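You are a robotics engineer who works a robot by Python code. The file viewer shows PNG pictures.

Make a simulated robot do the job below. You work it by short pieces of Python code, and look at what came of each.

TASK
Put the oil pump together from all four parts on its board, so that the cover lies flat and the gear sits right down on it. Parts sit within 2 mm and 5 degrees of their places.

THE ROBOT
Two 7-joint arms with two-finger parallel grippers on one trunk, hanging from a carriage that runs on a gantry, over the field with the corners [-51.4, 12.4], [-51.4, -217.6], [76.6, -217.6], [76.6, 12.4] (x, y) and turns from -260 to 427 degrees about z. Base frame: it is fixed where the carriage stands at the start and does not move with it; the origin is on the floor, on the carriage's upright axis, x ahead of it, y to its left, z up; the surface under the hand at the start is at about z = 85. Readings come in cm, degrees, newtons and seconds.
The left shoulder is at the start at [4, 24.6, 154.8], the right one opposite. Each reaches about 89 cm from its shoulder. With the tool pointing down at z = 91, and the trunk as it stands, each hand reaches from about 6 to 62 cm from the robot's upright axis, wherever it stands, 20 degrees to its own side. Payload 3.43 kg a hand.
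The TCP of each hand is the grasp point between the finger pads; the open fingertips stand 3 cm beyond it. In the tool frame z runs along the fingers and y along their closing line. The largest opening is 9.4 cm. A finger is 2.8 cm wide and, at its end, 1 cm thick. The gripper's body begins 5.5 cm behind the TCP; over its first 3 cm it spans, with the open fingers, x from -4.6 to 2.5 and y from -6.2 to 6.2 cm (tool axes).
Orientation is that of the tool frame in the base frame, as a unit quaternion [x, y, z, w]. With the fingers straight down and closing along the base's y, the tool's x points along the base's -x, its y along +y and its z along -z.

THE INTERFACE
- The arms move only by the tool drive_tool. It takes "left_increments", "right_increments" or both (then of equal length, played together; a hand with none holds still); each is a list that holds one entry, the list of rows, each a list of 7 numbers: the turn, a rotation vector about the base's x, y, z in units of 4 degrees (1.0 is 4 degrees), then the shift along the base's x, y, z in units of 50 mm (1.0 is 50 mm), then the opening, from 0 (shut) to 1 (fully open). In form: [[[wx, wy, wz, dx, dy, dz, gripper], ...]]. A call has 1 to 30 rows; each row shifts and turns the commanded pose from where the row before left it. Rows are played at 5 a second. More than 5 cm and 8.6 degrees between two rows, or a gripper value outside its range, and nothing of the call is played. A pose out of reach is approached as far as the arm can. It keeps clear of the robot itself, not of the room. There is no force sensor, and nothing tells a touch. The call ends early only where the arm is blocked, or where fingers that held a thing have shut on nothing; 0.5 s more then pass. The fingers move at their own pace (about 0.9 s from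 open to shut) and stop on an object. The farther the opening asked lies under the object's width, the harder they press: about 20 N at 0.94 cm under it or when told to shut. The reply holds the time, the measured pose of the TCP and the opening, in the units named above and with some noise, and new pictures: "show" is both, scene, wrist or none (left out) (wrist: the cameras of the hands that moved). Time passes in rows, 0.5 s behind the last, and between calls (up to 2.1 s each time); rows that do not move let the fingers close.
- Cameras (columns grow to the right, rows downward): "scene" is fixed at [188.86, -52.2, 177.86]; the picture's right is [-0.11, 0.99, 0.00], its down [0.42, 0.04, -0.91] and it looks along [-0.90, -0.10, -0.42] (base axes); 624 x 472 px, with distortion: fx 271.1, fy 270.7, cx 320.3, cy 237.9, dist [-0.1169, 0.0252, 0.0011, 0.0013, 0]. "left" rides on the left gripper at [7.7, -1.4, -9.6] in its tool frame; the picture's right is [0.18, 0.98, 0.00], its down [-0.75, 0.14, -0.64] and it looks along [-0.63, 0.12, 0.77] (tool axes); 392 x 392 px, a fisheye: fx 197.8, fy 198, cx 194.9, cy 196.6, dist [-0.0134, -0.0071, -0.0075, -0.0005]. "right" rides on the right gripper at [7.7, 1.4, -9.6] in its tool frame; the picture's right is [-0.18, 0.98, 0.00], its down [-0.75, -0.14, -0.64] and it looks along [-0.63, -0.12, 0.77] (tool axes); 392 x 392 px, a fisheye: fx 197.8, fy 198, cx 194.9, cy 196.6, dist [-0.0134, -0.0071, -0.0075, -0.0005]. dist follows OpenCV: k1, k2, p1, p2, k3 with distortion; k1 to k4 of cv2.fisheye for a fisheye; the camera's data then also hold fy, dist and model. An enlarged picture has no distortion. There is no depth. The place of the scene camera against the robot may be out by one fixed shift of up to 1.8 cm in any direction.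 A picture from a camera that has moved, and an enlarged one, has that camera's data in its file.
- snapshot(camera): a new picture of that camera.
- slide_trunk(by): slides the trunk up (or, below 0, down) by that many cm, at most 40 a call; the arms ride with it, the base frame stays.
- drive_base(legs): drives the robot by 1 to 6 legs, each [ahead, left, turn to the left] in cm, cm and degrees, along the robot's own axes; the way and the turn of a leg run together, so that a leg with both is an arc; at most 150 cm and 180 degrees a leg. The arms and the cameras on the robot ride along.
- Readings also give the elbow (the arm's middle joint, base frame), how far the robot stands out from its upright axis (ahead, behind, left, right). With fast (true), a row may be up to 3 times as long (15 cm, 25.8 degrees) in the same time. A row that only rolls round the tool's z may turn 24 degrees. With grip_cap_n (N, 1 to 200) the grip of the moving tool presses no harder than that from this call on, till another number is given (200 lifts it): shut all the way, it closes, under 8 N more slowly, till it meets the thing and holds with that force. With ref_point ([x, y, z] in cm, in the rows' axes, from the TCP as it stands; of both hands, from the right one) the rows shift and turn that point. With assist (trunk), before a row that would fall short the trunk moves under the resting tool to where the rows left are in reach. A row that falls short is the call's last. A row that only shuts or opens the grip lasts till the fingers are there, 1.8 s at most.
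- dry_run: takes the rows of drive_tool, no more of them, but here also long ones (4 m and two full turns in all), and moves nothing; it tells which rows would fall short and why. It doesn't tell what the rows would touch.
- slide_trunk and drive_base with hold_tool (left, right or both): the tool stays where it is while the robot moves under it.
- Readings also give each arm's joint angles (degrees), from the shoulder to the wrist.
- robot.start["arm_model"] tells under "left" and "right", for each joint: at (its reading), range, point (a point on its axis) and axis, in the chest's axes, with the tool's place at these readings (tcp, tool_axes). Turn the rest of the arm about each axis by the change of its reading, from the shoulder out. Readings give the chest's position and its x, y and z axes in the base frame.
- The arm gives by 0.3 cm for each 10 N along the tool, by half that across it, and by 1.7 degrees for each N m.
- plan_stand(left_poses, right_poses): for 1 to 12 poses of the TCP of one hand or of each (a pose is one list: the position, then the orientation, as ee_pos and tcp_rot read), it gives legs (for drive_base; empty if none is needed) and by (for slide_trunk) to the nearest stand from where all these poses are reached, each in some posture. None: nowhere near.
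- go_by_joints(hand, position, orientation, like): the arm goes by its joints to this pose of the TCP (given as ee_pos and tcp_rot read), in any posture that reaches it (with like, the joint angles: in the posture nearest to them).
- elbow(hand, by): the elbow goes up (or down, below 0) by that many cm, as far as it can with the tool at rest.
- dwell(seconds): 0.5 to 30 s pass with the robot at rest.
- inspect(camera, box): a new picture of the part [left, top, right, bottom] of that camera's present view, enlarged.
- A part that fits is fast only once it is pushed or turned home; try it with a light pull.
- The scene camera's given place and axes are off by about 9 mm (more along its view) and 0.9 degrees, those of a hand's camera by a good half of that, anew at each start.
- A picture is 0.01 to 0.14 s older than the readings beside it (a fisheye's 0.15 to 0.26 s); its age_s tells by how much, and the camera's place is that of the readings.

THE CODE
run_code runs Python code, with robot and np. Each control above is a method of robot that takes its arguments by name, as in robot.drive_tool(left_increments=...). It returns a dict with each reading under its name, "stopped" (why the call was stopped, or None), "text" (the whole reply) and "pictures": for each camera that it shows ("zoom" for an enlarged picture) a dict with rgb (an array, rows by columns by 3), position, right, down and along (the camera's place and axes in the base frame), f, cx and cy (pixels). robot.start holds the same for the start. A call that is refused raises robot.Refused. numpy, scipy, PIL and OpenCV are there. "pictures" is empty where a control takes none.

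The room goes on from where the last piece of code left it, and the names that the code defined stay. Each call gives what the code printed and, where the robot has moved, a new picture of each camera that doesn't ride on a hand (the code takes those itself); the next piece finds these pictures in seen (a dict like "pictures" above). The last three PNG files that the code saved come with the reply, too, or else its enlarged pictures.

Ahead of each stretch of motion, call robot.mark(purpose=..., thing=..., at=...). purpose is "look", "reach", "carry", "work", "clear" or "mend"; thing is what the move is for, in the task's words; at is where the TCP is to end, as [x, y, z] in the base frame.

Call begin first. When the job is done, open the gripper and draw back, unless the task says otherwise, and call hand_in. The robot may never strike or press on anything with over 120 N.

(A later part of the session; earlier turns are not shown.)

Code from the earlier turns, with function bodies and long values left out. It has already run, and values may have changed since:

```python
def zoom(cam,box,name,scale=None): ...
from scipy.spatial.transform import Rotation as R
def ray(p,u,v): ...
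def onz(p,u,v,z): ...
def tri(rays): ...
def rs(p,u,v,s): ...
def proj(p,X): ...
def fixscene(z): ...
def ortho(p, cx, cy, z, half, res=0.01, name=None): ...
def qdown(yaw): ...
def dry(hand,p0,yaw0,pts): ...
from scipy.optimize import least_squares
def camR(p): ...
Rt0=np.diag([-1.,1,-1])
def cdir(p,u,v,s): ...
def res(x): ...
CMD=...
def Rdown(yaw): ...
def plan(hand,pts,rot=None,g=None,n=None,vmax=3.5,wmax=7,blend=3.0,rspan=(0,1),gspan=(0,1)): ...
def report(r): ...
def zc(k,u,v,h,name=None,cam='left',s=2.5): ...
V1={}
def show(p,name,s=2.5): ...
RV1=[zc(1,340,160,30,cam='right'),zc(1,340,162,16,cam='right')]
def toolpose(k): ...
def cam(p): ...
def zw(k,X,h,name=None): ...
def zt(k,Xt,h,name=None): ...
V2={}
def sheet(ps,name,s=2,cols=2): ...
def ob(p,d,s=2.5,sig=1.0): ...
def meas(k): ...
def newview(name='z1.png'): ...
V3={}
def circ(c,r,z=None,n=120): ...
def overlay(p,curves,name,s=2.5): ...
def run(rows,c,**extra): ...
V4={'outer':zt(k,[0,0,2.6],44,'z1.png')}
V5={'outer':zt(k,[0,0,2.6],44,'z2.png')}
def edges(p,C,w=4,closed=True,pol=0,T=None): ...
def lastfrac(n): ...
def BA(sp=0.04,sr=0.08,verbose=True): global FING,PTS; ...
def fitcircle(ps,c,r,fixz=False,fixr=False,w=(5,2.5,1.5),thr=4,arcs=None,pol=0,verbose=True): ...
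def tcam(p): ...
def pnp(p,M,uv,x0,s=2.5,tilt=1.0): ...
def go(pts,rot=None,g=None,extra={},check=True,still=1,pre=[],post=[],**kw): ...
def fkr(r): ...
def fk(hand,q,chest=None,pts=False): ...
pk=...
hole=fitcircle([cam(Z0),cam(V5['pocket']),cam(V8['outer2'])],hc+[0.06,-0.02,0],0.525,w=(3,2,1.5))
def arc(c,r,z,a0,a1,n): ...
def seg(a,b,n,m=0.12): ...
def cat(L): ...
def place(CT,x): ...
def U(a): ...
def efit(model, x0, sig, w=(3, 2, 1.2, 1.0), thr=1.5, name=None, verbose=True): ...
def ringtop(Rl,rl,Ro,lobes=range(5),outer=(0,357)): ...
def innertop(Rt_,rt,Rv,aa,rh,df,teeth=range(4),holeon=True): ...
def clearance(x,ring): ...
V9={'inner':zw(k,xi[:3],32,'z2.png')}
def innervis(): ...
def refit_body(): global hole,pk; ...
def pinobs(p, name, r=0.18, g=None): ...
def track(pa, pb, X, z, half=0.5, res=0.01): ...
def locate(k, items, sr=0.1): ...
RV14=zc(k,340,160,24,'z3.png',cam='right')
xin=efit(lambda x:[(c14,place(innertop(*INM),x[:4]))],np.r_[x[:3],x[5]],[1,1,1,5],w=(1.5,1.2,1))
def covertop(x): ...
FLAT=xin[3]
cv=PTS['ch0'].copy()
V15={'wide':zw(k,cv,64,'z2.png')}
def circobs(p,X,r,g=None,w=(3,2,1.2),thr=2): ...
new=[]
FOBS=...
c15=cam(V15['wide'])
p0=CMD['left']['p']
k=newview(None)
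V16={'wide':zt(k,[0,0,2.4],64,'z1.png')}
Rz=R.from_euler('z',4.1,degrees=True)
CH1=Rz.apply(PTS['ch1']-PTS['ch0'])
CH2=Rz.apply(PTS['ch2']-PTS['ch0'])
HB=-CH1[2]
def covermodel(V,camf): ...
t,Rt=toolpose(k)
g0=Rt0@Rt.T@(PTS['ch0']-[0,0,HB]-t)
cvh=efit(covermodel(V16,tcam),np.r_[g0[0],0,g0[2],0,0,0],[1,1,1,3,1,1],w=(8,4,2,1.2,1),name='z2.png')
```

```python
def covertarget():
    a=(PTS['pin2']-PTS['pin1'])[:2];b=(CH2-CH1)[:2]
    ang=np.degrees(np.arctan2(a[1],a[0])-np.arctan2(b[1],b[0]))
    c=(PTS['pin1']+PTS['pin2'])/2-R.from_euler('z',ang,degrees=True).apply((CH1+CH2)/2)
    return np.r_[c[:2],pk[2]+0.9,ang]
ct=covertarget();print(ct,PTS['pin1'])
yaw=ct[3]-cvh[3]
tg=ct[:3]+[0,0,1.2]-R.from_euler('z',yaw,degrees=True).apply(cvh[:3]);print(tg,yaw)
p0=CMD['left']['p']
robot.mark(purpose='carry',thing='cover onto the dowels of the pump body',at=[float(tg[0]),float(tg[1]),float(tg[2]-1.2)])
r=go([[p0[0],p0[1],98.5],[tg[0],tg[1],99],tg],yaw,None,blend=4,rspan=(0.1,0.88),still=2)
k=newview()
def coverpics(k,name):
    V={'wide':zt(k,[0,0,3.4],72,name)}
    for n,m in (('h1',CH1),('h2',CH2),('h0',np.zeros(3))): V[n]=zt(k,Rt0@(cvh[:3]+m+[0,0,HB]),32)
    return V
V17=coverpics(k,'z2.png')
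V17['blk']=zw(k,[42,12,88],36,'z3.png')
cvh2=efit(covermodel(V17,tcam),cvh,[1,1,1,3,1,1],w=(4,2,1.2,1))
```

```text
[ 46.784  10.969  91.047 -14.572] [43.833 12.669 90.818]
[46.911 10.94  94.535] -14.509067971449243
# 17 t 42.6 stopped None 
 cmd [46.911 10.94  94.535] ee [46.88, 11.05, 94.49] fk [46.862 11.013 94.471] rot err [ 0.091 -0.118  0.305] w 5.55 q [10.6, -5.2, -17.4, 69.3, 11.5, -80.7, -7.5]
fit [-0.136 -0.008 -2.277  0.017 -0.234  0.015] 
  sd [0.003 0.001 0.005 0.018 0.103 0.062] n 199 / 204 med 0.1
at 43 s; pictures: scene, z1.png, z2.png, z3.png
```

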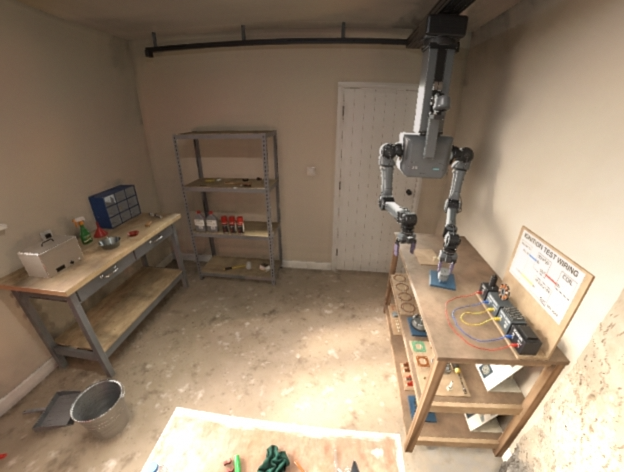

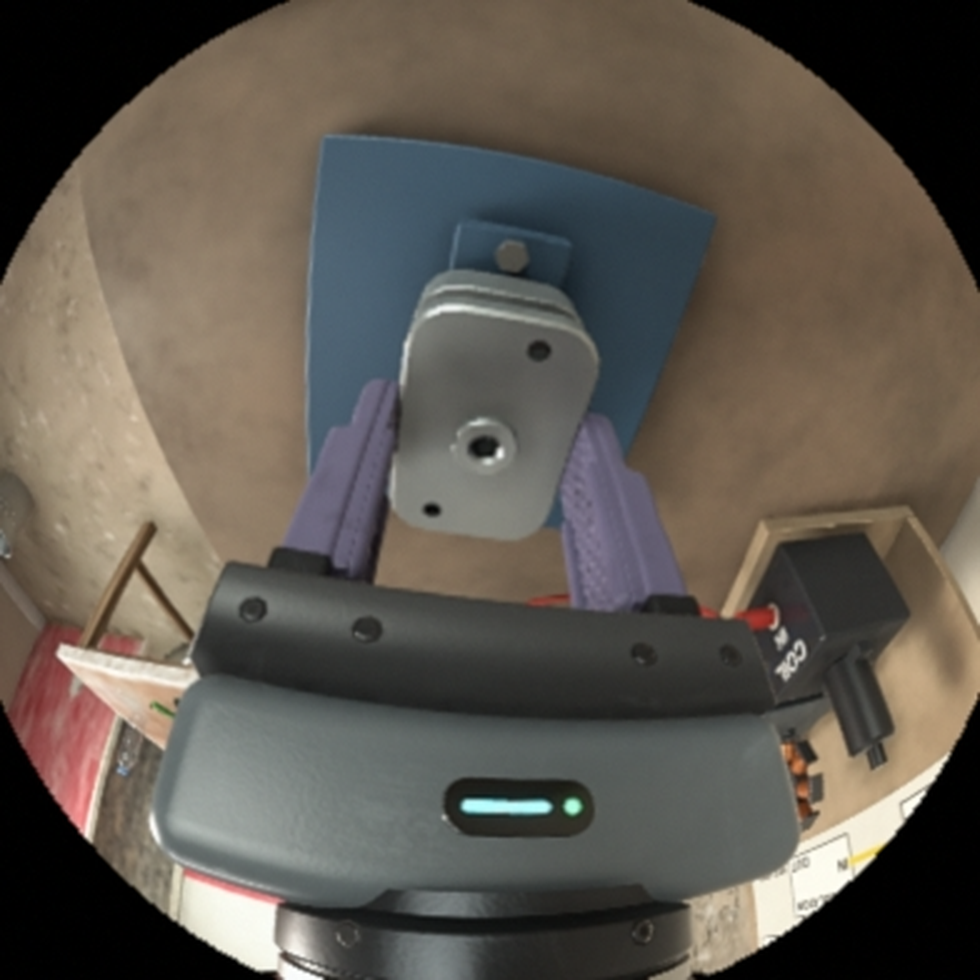

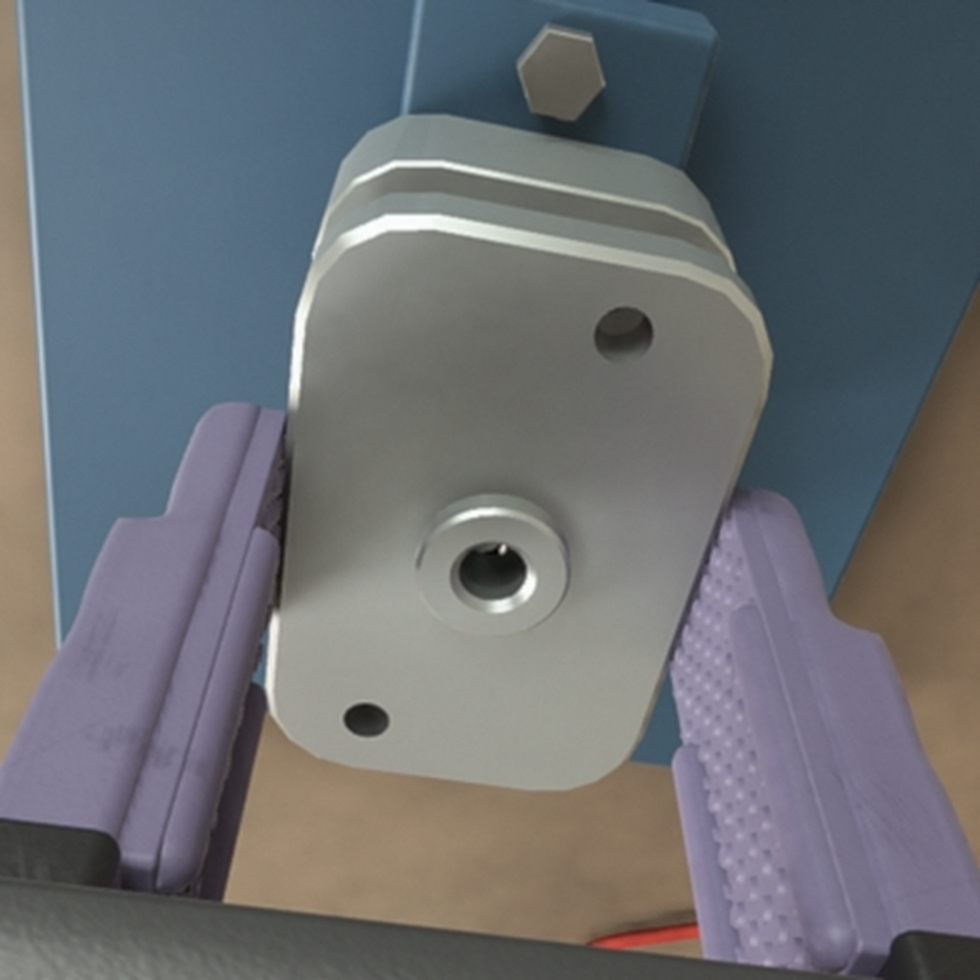

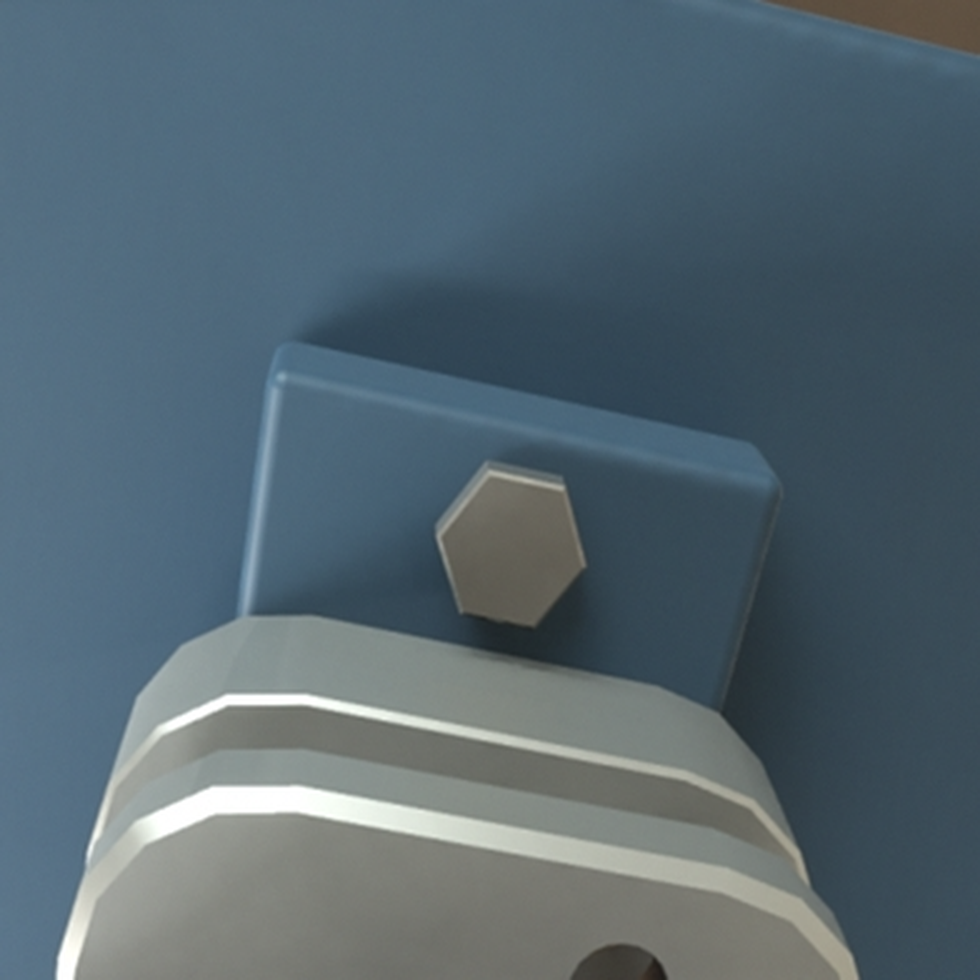

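```python
V17['c2']=zw(17,PTS['c2'],22);V17['c1']=zc(17,130,55,18)
RV17=zc(17,340,160,24,'z1.png',cam='right')
ob(V17['blk'],dict(h0=(160,736),h1=(229,706),h2=(308,707),h3=(688,780),h4=(751,809),h5=(792,859)),sig=1.5);ob(V17['blk'],dict(bolt=(511,552)))
uv,q=track(V5['c2'],V17['c2'],onz(cam(V5['c2']),(1166-784+.5)/2-.5,496.5/2-.5,PTS['c2'][2]),PTS['c2'][2],0.6);print(uv,q)
ob(V17['c2'],dict(c2=uv),sig=3)
BA(sp=0.06);refit_body()
ct=covertarget()
t,Rt=toolpose(17)
cw=efit(covermodel(V17,cam),np.r_[t+Rt@Rt0@cvh2[:3],yaw+cvh2[3],0,0],[1,1,1,3,0.1,0.1],w=(4,2,1.2,1))
print('cover-target',cw[:4]-ct)
show(RV1[1],'z2.png')
```

```text
(np.float64(422.26265639142423), np.float64(567.3761132876554)) 0.9727613
cam [  8.571  -1.569 -10.382  -0.11    0.049  -0.036   1.381   0.082] 
 sd [0.041 0.022 0.06  0.068 0.084 0.056 0.008 0.015]
[[ 0.    -0.023  0.001 -0.028  0.035  0.024 -0.042 -0.016 -0.   ]
 [ 1.    -0.035  0.049 -0.061  0.026 -0.02  -0.024  0.012 -0.038]
 [ 2.    -0.032 -0.038  0.001  0.006 -0.027  0.062  0.017 -0.264]
 [ 3.    -0.019 -0.043 -0.022  0.004  0.037 -0.011 -0.    -0.353]
 [ 4.    -0.03   0.012 -0.091 -0.041  0.039 -0.015 -0.002  0.   ]
 [ 5.    -0.048  0.007  0.023 -0.005 -0.008  0.04  -0.     0.303]
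 [ 6.     0.072  0.03   0.087 -0.012 -0.016  0.041  0.     0.   ]
 [ 7.    -0.024 -0.04   0.068 -0.002  0.001 -0.017  0.     0.   ]
 [ 8.    -0.049  0.041 -0.071  0.017  0.041 -0.036 -0.02  -0.   ]
 [ 9.     0.088  0.114  0.095  0.004 -0.015  0.003 -0.007 -0.   ]
 [10.     0.032 -0.009  0.025 -0.007  0.004  0.016  0.003 -0.   ]
 [11.    -0.014 -0.001 -0.07   0.007  0.014 -0.02   0.     0.   ]
 [12.     0.054 -0.026 -0.034 -0.001 -0.018  0.032 -0.    -0.   ]
 [15.     0.027 -0.066  0.052 -0.009 -0.014 -0.     0.02  -0.   ]
 [17.     0.023 -0.009  0.032 -0.    -0.004 -0.013 -0.     0.   ]]
res rms 0.6439590688858652 [('f', 2.9), (('h0', 5), 2.4), (('h3', 5), 2.0), (('h3', 17), 1.6), ('f', 1.6), (('pin2', 11), 1.5)]
circle [46.549 11.043 90.143  2.177] n 275 med 0.19655180387007995
circle [46.783 10.979 89.14   0.528] n 351 med 0.19302789125239322
fit [ 46.756  11.033  92.226 -14.189  -0.084  -0.057] 
  sd [0.003 0.001 0.005 0.017 0.062 0.056] n 199 / 204 med 0.101
cover-target [-0.023  0.063  1.183  0.376]
at 43 s; pictures: z1.png, z2.png
```

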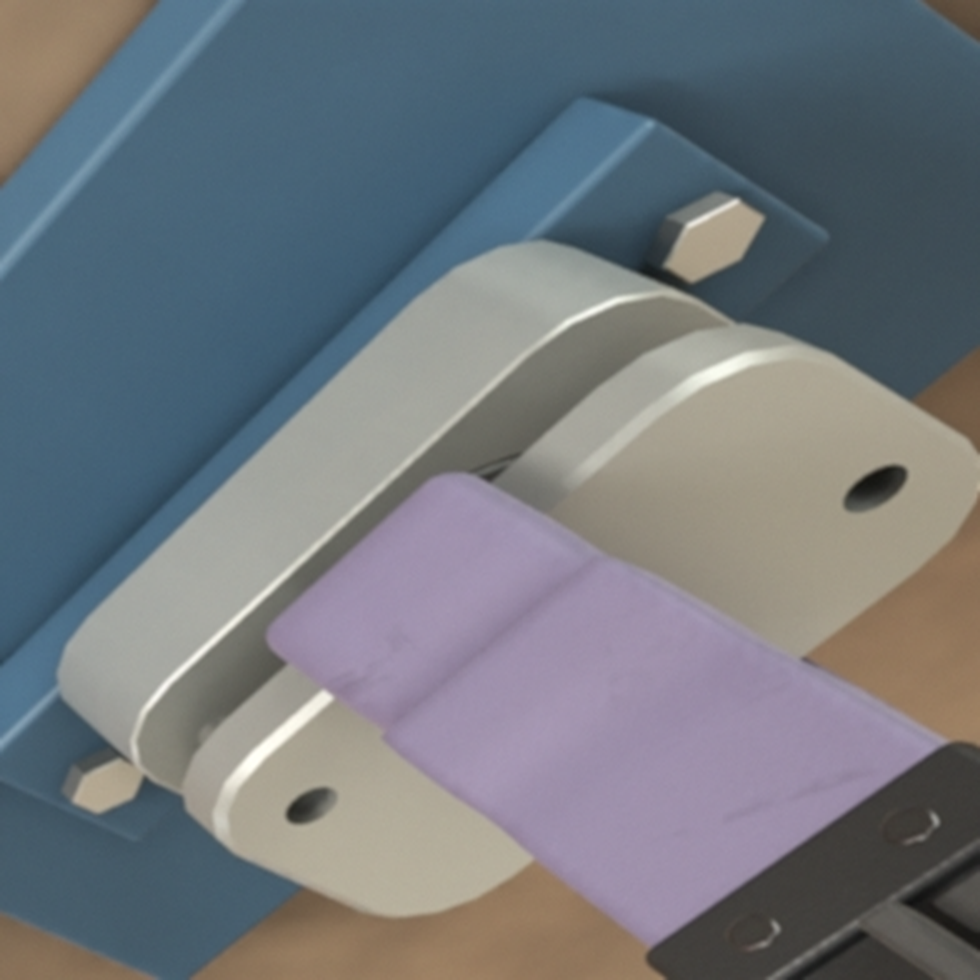

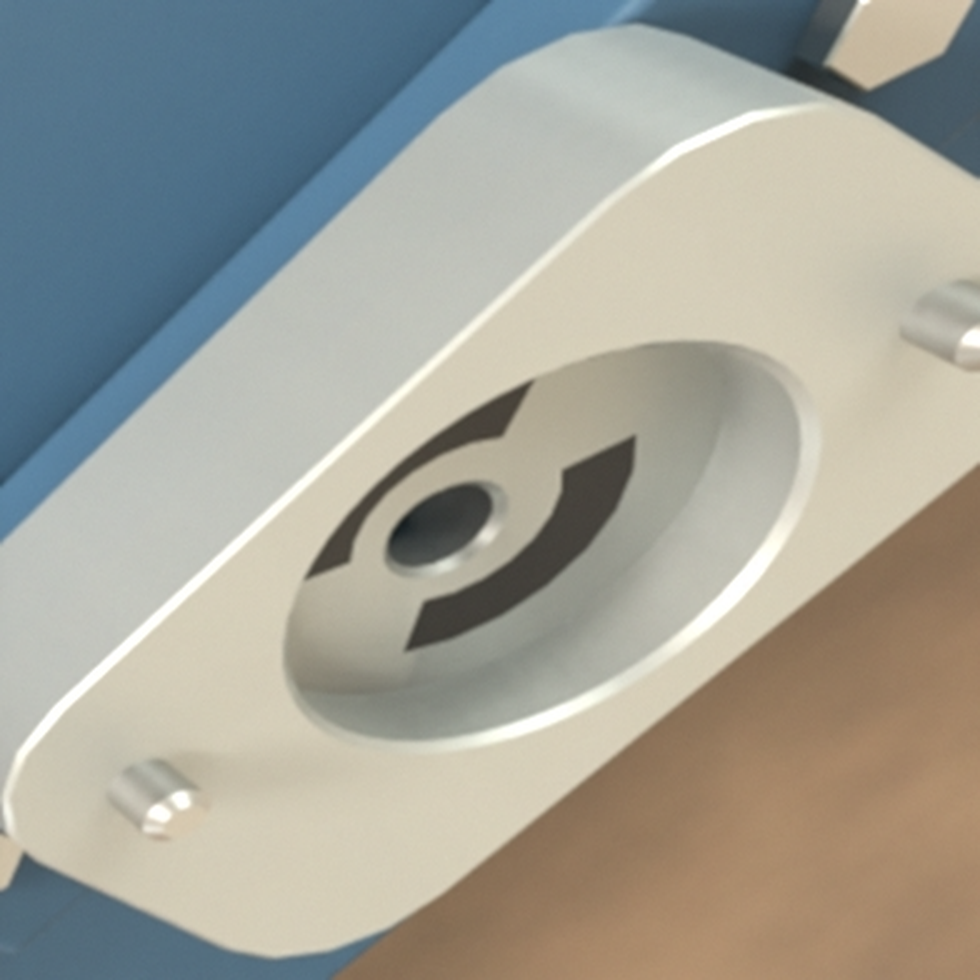

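```python
RB=dict(RV14)
def rcam(p,x=None):
    x=RX if x is None else x
    q=dict(p);M=R.from_rotvec(x[3:],degrees=True).as_matrix()@camR(RB);q.update(position=RB['position']+x[:3],right=M[:,0],down=M[:,1],along=M[:,2],cal=1);return q
ro=[(RV14,'pin1',(781,447),1),(RV14,'pin2',(246,753),1),(RV14,'bolt',(718,240),1),(RV14,'blk1',(650,123),3),(RV14,'blk2',(827,236),3),(RV14,'hm',(567,324),2)]
f=lambda x:np.r_[np.concatenate([((proj(rcam(p,x),PTS[n])[0]+.5)*2.5-.5-uv)/s for p,n,uv,s in ro]),x[:3]/0.6,x[3:]/0.5]
s=least_squares(f,np.zeros(6));RX=s.x;print(RX,s.fun.round(1))
for m,uv,pn in((CH1,(875,489),'pin1'),(CH2,(311,806),'pin2')):
    X=cw[:3]+R.from_euler('z',cw[3],degrees=True).apply(m*[1,1,0])
    o=cam(V17['wide'])['position']
    Y,e=tri([(o,(X-o)/np.linalg.norm(X-o)),rs(rcam(RV17),*uv,2.5)])
    print(pn,'left',X-PTS[pn],'both',Y-PTS[pn],np.round(e,3))
```

```text
[-0.502  0.044 -0.265 -0.62  -0.356 -0.463] [ 0.6 -0.2 -0.3 -0.1 -1.9  0.6  1.3 -0.1  1.3 -0.2  1.3 -0.2 -0.8  0.1
 -0.4 -1.2 -0.7 -0.9]
pin1 left [-0.043  0.05   1.412] both [-0.015  0.056  1.331] [0.007 0.007]
pin2 left [-0.001  0.075  1.407] both [-0.004  0.075  1.41 ] [0. 0.]
at 43 s; pictures: none, as the robot has not moved
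```

```python
p0=CMD['left']['p'];yaw=yaw-0.3
r=go([p0+[0.01,-0.065,-0.3],p0+[0.01,-0.065,-0.9]],yaw,n=6,still=1,blend=0.15,rspan=(0,0.4))
k=newview(None)
V18=coverpics(k,'z1.png')
V18['blk']=zw(k,[42,12,88],36,'z2.png');V18['c2']=zw(k,PTS['c2'],22)
RV18=zc(k,340,160,24,'z3.png',cam='right')
cvh3=efit(covermodel(V18,tcam),cvh2,[1,1,1,3,1,1],w=(4,2,1.2,1))
def loc17(k,V): locate(k,[('bolt',V17['blk'],V['blk'],0.7),('h1',V17['blk'],V['blk'],0.16),('h4',V17['blk'],V['blk'],0.16),('c2',V17['c2'],V['c2'],0.6),('blk1',V17['blk'],V['blk'],0.4),('blk2',V17['blk'],V['blk'],0.4)])
loc17(k,V18)
t,Rt=toolpose(k)
cw=efit(covermodel(V18,cam),np.r_[t+Rt@Rt0@cvh3[:3],yaw+cvh3[3],0,0],[1,1,1,3,1,1],w=(4,2,1.2,1))
print('cover-target',cw[:4]-ct)
```

```text
# 18 t 44.1 stopped None 
 cmd [46.921 10.875 93.635] ee [46.76, 11.05, 93.66] fk [46.89  10.958 93.612] rot err [ 0.041 -0.154  0.083] w 5.55 q [11.0, -5.5, -17.0, 67.3, 10.9, -79.1, -7.7]
fit [-0.133 -0.008 -2.282  0.015 -0.197 -0.021] 
  sd [0.003 0.001 0.005 0.017 0.103 0.062] n 198 / 204 med 0.098
bolt [515.5 556.1] 0.99; h1 [213.4 722.2] 0.97; h4 [767.9 825.7] 0.78; c2 [399.7 587.4] 0.99; blk1 [269.2 374.8] 0.99; blk2 [791.7 481.2] 0.99; 
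pose [46.86  10.989 93.695] [-0.03   0.031  0.083 -0.06   0.016  0.024] rms 0.86
fit [ 46.736  11.015  91.413 -14.687  -0.215  -0.105] 
  sd [0.003 0.001 0.005 0.018 0.089 0.081] n 198 / 204 med 0.1
cover-target [-0.044  0.045  0.37  -0.122]
at 44 s; pictures: scene, z1.png, z2.png, z3.png
```

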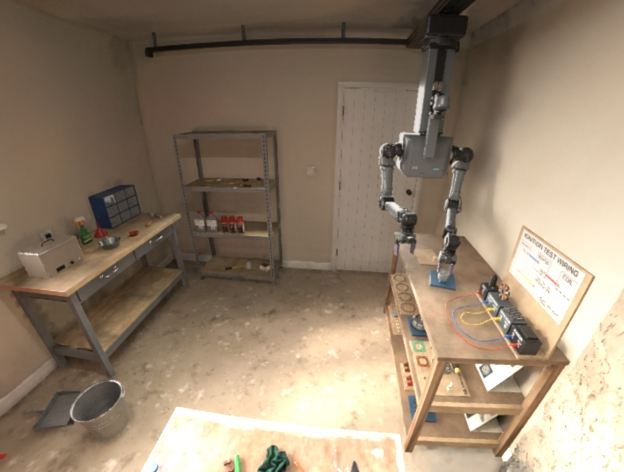

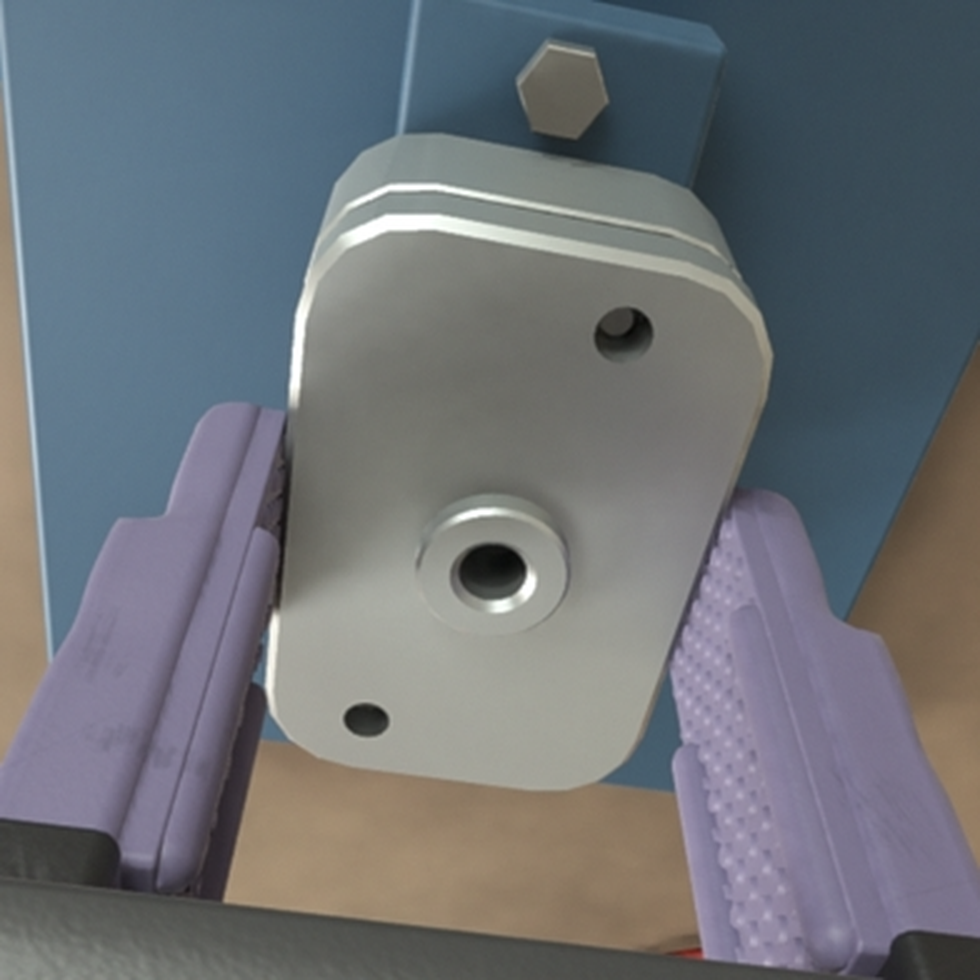

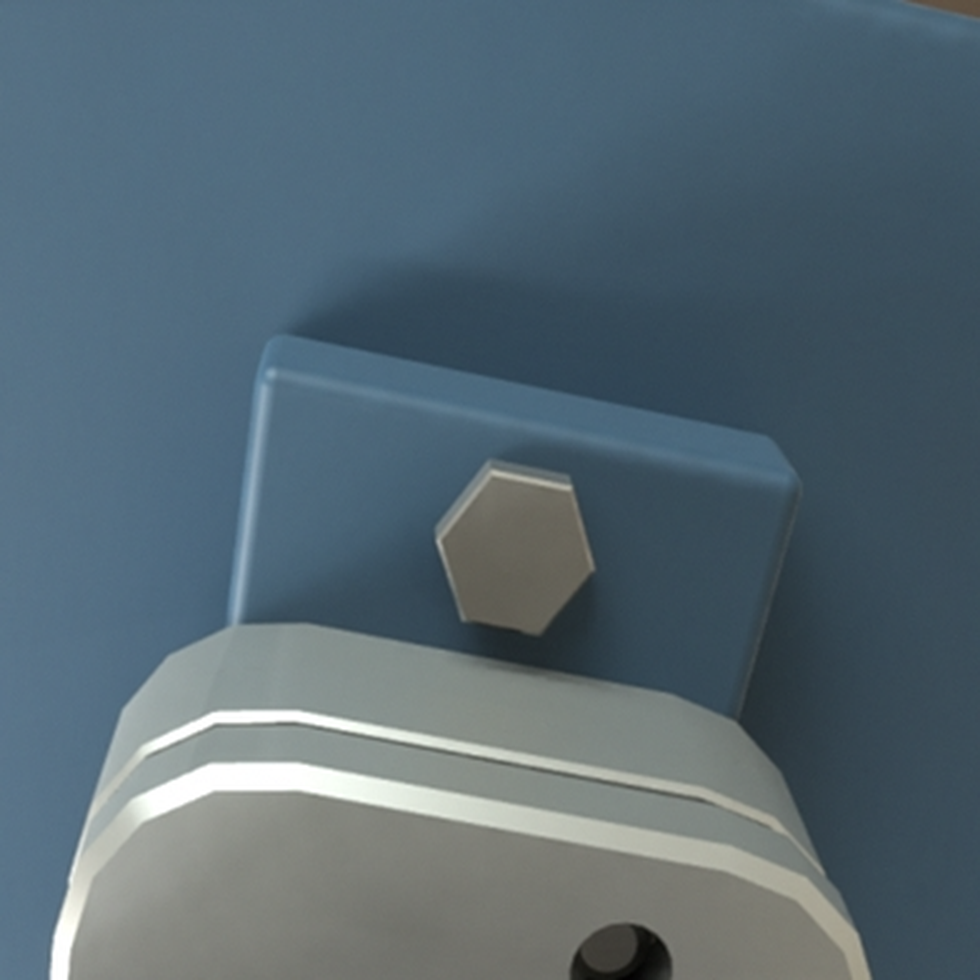

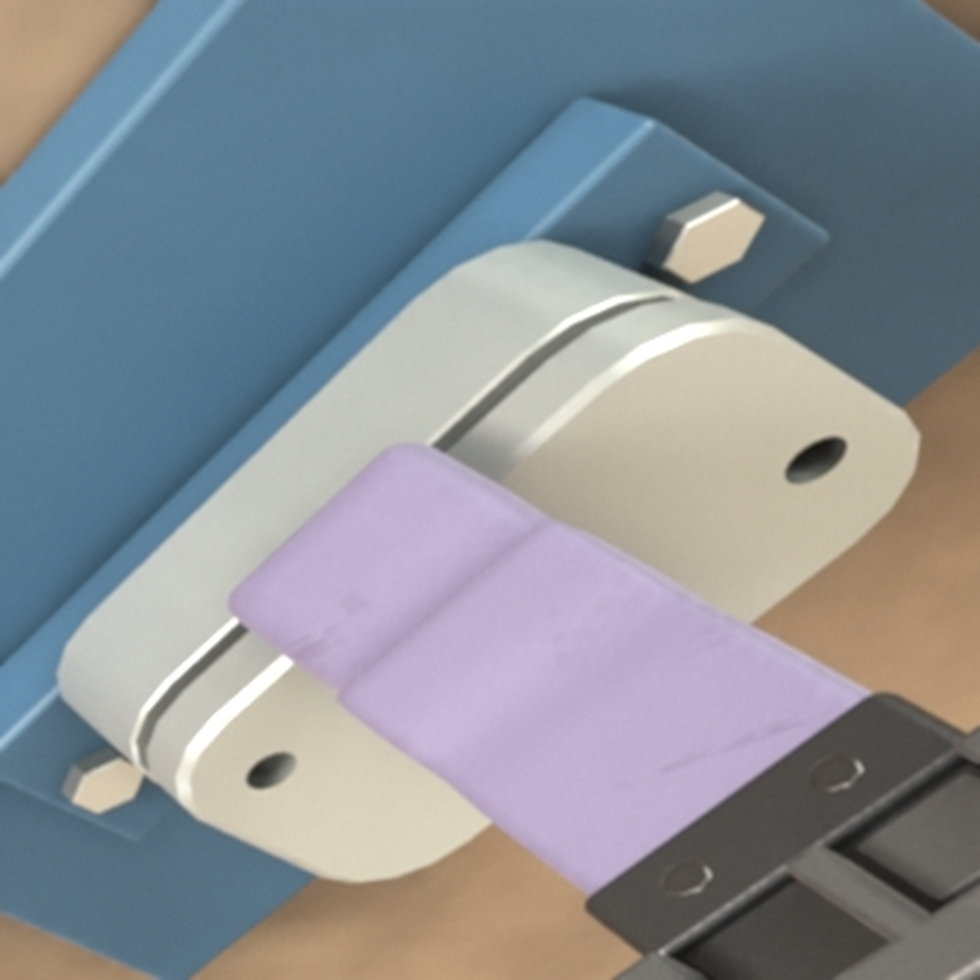

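```python
p0=CMD['left']['p']
robot.mark(purpose='work',thing='cover pressed flat on the pump body',at=[float(x) for x in p0+[0.03,-0.04,-0.4]])
r=go([p0+[0.03,-0.04,-0.68]],n=5,still=1)
k=newview(None)
V19=coverpics(k,'z1.png')
V19['blk']=zw(k,[42,12,88],36);V19['c2']=zw(k,PTS['c2'],22);show(V19['h1'],'z2.png')
RV19=zc(k,340,160,24,'z3.png',cam='right')
cvh4=efit(covermodel(V19,tcam),cvh3,[1,1,1,3,1,1],w=(6,4,2,1.2,1))
loc17(k,V19)
t,Rt=toolpose(k)
cw=efit(covermodel(V19,cam),np.r_[t+Rt@Rt0@cvh4[:3],yaw+cvh4[3],0,0],[1,1,1,3,1,1],w=(4,2,1.2,1))
print('cover-target',cw[:4]-ct)
```

```text
# 19 t 45.4 stopped None 
 cmd [46.951 10.835 92.955] ee [47.02, 10.83, 93.33] fk [46.945 10.857 93.372] rot err [0.101 0.001 0.108] w 5.55 q [11.4, -5.7, -17.0, 66.3, 10.9, -78.7, -7.6]
fit [-0.132 -0.008 -2.281  0.015 -0.171  0.061] 
  sd [0.003 0.001 0.005 0.018 0.102 0.061] n 201 / 204 med 0.109
bolt [500.3 561.8] 0.99; h1 [191.4 729.5] 0.87; h4 [761.3 838.4] 0.87; c2 [397.  574.1] 0.99; blk1 [250.5 377.3] 0.99; blk2 [781.1 485.9] 0.99; 
pose [46.923 10.912 93.337] [-0.022  0.056 -0.035  0.129  0.015  0.035] rms 1.29
fit [ 46.793  10.947  91.056 -14.652   0.085   0.109] 
  sd [0.004 0.001 0.005 0.018 0.089 0.08 ] n 201 / 204 med 0.112
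cover-target [ 0.014 -0.022  0.014 -0.088]
at 45 s; pictures: scene, z1.png, z2.png, z3.png
```

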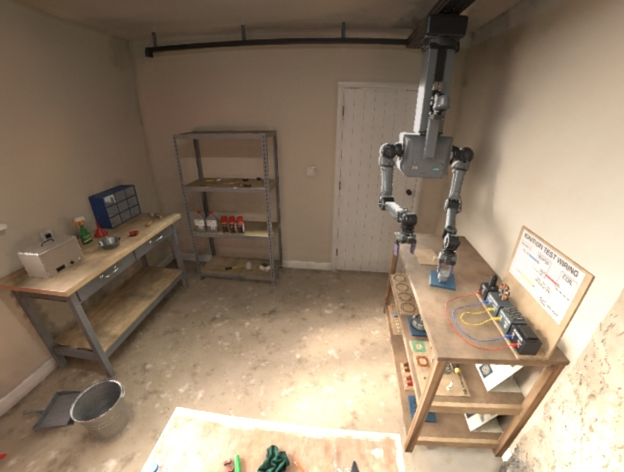

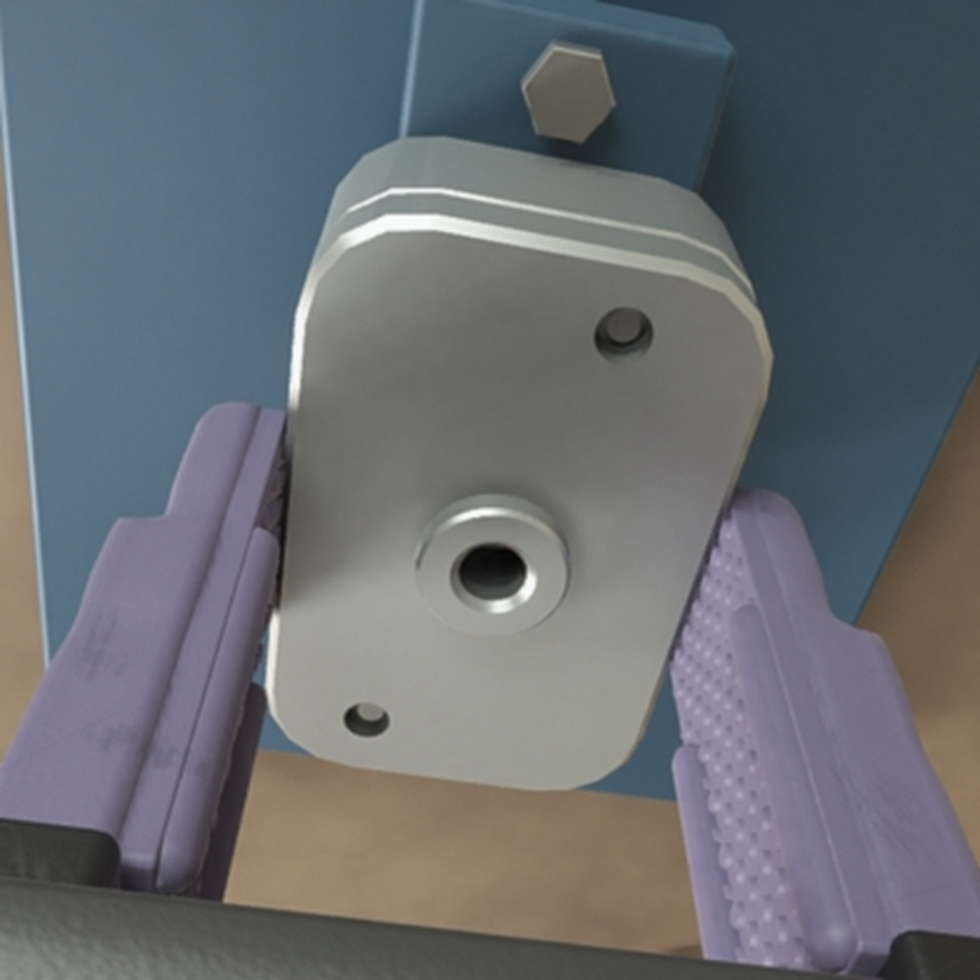

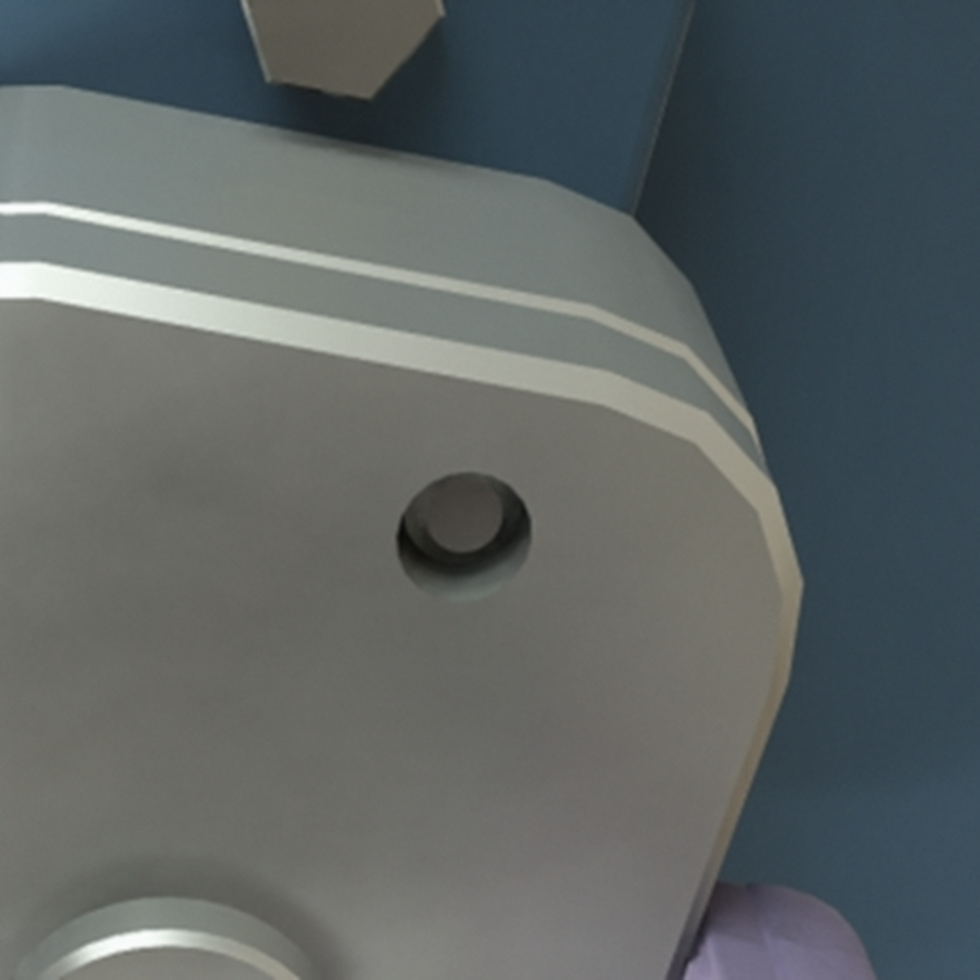

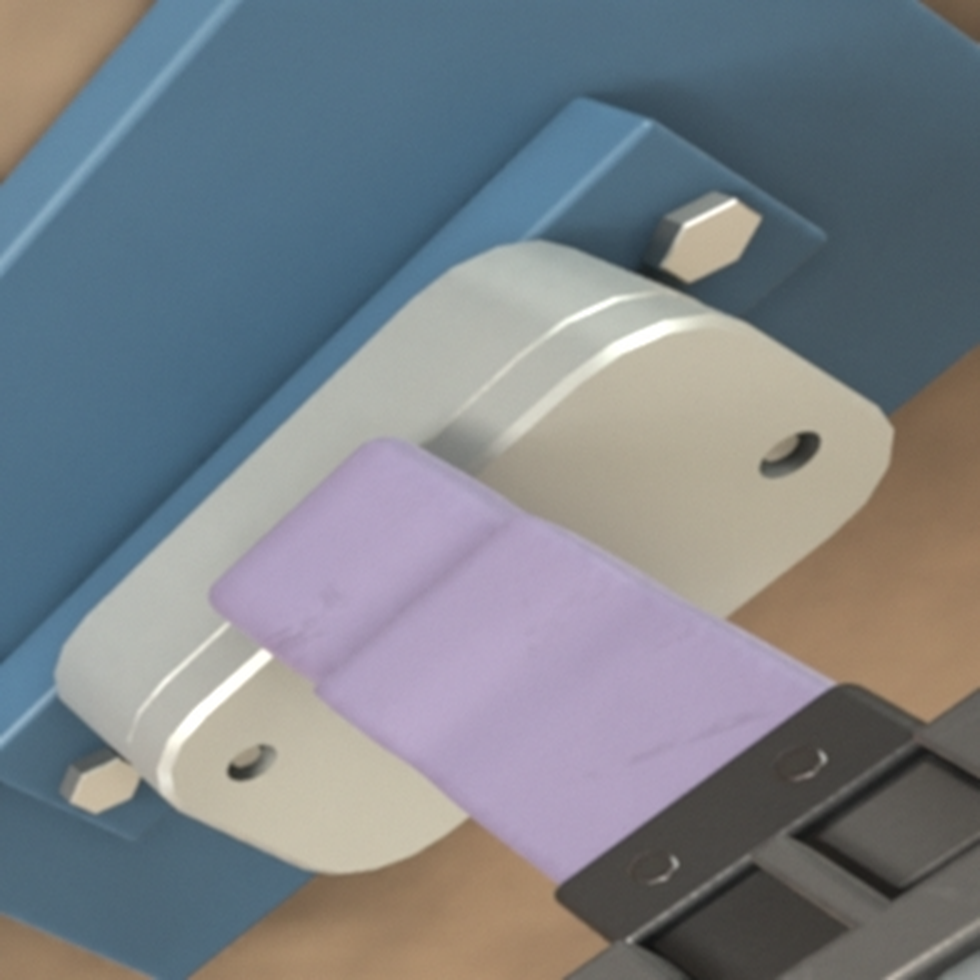

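```python
COVER=cw.copy()
g0,g1=PTS['gd0'],PTS['gd1'];d=(g1-g0)[:2];fa=np.degrees(np.arctan2(d[1],d[0]))+90
gc=np.r_[(g0+g1)[:2]/2-0.21*U(fa),g0[2]];print(gc,fa)
ortho(cam(V1['gear']),gc[0],gc[1],gc[2]-0.4,3.5,0.007,'z1.png')
ortho(cam(V2['gear']),gc[0],gc[1],gc[2]-0.4,3.5,0.007,'z2.png')
overlay(cam(V3['gear']),[circ(gc,0.4,PTS['sb0'][2],30),circ(gc,2.8,gc[2]-0.4),circ(gc,2.8,gc[2]-1.2)],'z3.png')
```

```text
[25.752 16.364 90.141] 168.65556518934687
at 45 s; pictures: z1.png, z2.png, z3.png
```

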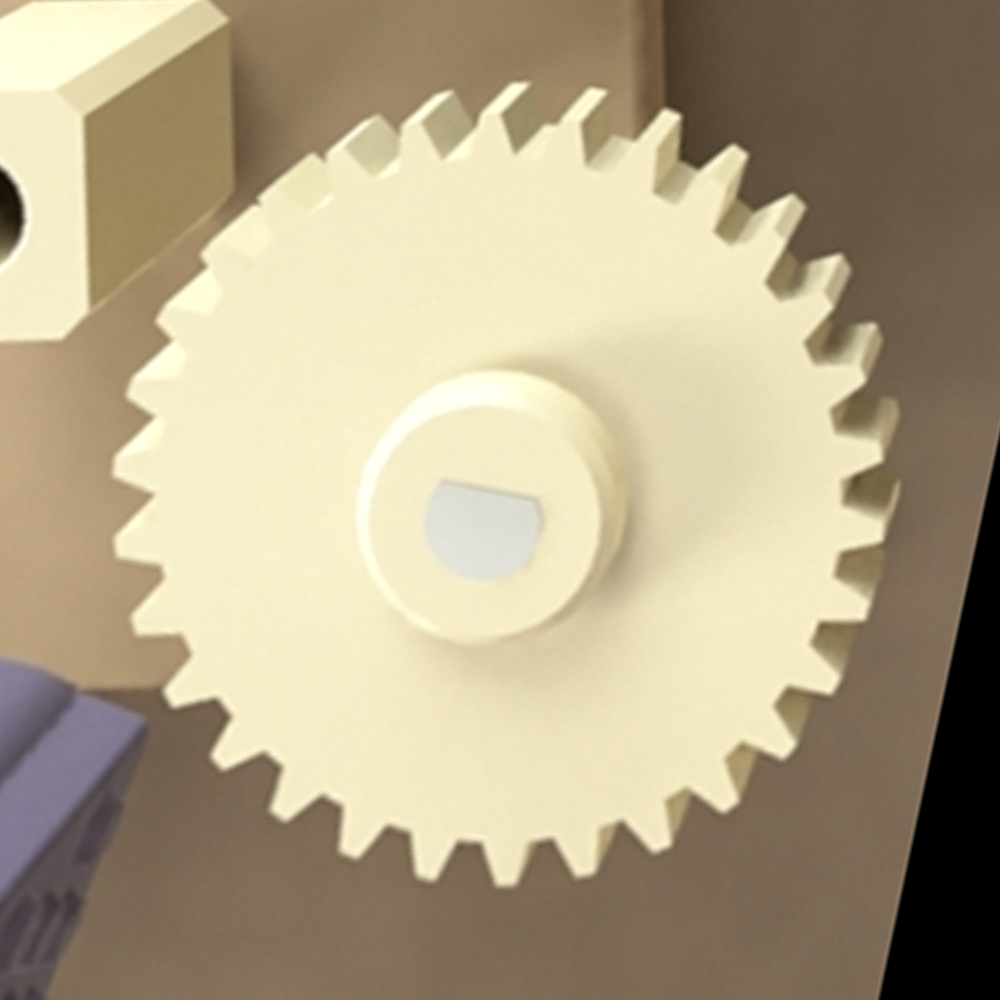

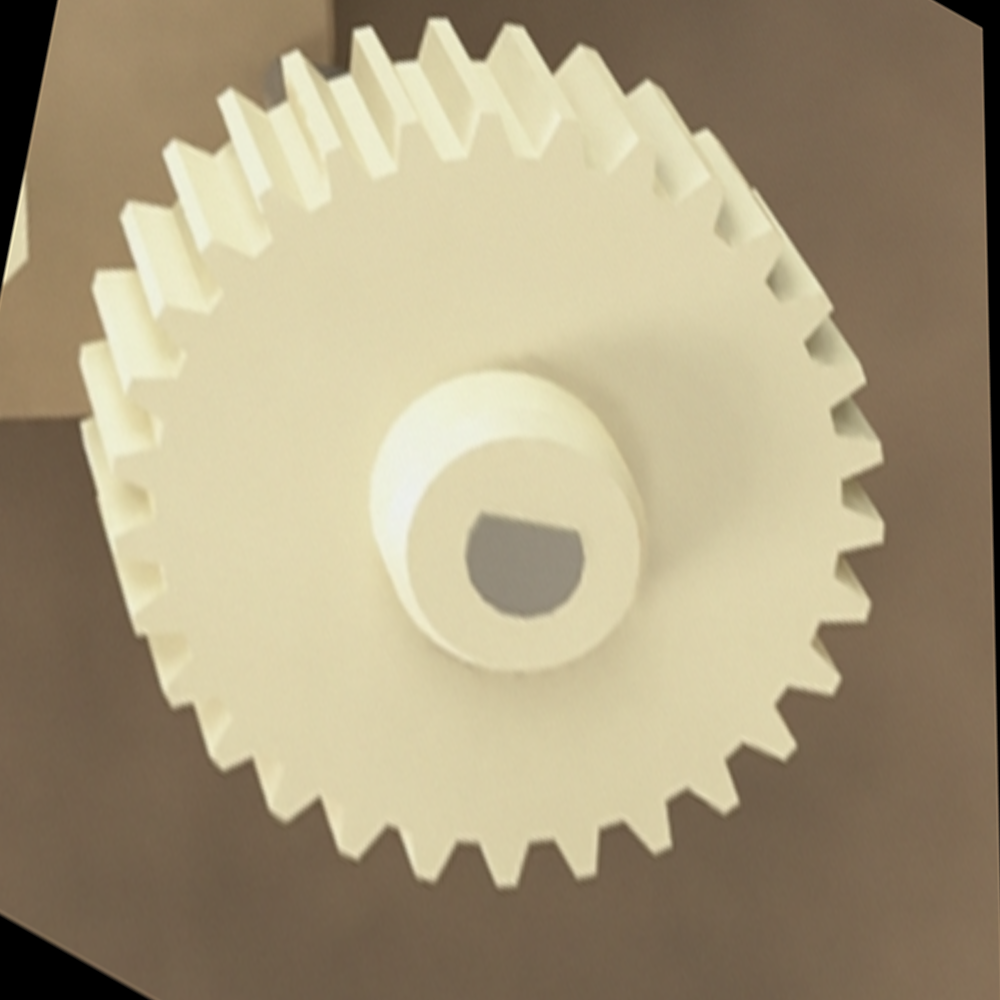

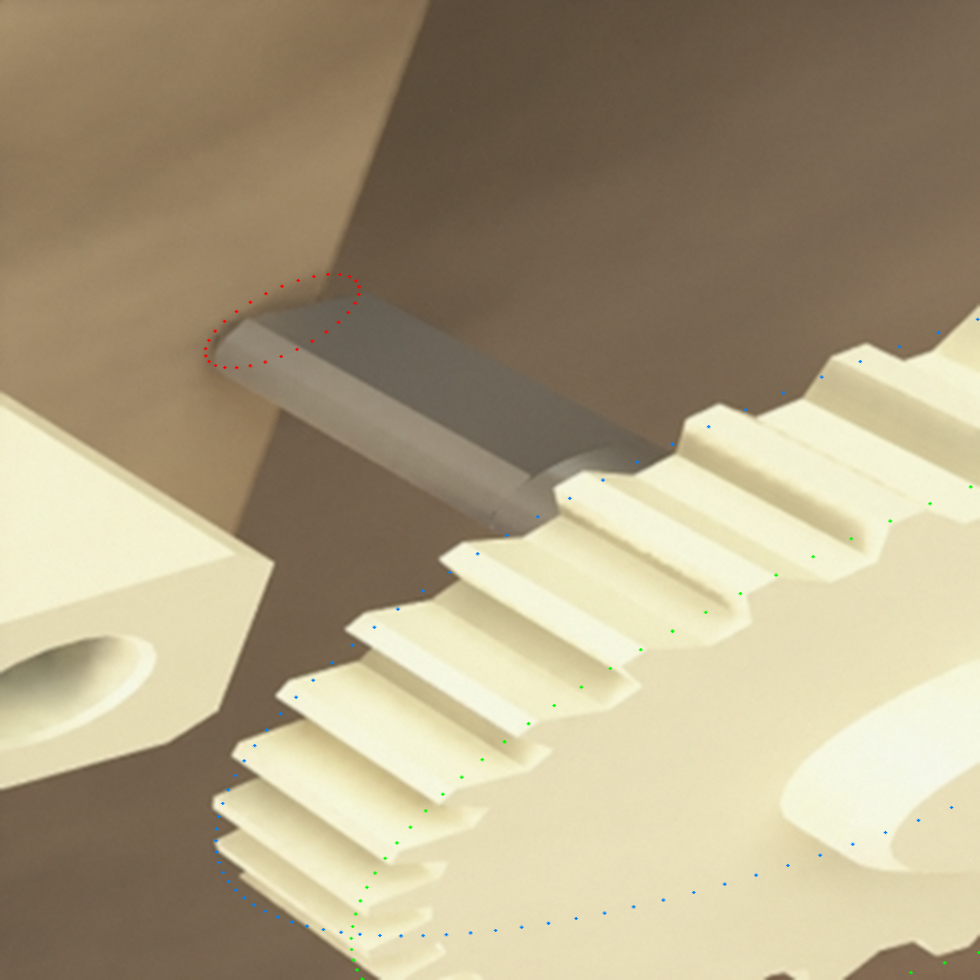

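```python
def geartop(Rt_,Rr,at,ar,teeth):
    L=[]
    for i in teeth:
        a=12*i
        p=[np.r_[Rr*U(a-ar),0],np.r_[Rt_*U(a-at),0],np.r_[Rt_*U(a+at),0],np.r_[Rr*U(a+ar),0],np.r_[Rr*U(a+12-ar),0]]
        L+=[seg(p[0],p[1],3,0.3),seg(p[1],p[2],2,0.4),seg(p[2],p[3],3,0.3),seg(p[3],p[4],2,0.4)]
    return cat(L)
def gearD(r,df,h): return cat([arc((0,0),r,h,62,298,30),seg((df,-0.3,h),(df,0.3,h),12,0.05)])
cg1,cg2=cam(V1['gear']),cam(V2['gear'])
xg=efit(lambda x:[(cg1,place(cat([geartop(*x[6:10],range(9,18)),gearD(*x[10:13])]),x[:6])),(cg2,place(cat([geartop(*x[6:10],range(13,24)),gearD(*x[10:13])]),x[:6]))],np.r_[gc[:2],gc[2]-0.4,169,0,0,2.71,2.41,1.6,4.0,0.405,0.23,0.4],[1,1,1,3,0.1,0.1,1,1,3,3,1,1,1],w=(2.5,2,1.2,1),name='z3.png')
GM=xg[6:].copy()
gy=xg[3]-42-90;print('grasp yaw',gy,'place yaw',gy+FLAT-xg[3])
p0=CMD['left']['p']
robot.mark(purpose='clear',thing='cover',at=[float(x) for x in p0+[0,0,0.38]])
r=go([p0+[0,0,0.38]],n=1,still=0,post=[[0,0,0,0,0,0,0.77]])
p0=CMD['left']['p']
robot.mark(purpose='reach',thing='gear with its shaft',at=[float(xg[0]),float(xg[1]),91.85])
r=go([[p0[0],p0[1],98],[xg[0],xg[1],99],[xg[0],xg[1],93.2]],gy,0.77,blend=3.5,rspan=(0.15,0.85),still=2,vmax=3)
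k=newview()
V21={'wide':zw(k,xg[:3],48,'z2.png'),'hub':zw(k,xg[:3],32)}
V21['stand']=zw(k,[24,12.2,88],36)
```

```text
fit [ 25.749  16.354  89.744 169.123   0.013  -0.049   2.705   2.405   1.481
   3.928   0.406   0.245   0.424] 
  sd [0.001 0.001 0.003 0.032 0.046 0.061 0.002 0.002 0.054 0.062 0.001 0.002
 0.004] n 274 / 284 med 0.016
grasp yaw 37.122555406645745 place yaw -56.06384483559829
# 20 t 46.3 stopped None 
 cmd [46.951 10.835 93.335] ee [46.96, 11.0, 93.27] fk [46.982 10.874 93.279] rot err [ 0.067 -0.09   0.004] w 7.27 q [11.4, -5.7, -16.9, 66.2, 10.8, -78.5, -7.7]
# 21 t 50.1 stopped None 
 cmd [25.749 16.354 93.2  ] ee [25.7, 16.38, 93.13] fk [25.773 16.366 93.153] rot err [ 0.03  -0.256  0.088] w 7.27 q [-24.0, -1.2, -18.7, 101.1, 36.9, -75.5, 17.9]
at 50 s; pictures: scene, z3.png, z1.png, z2.png
```

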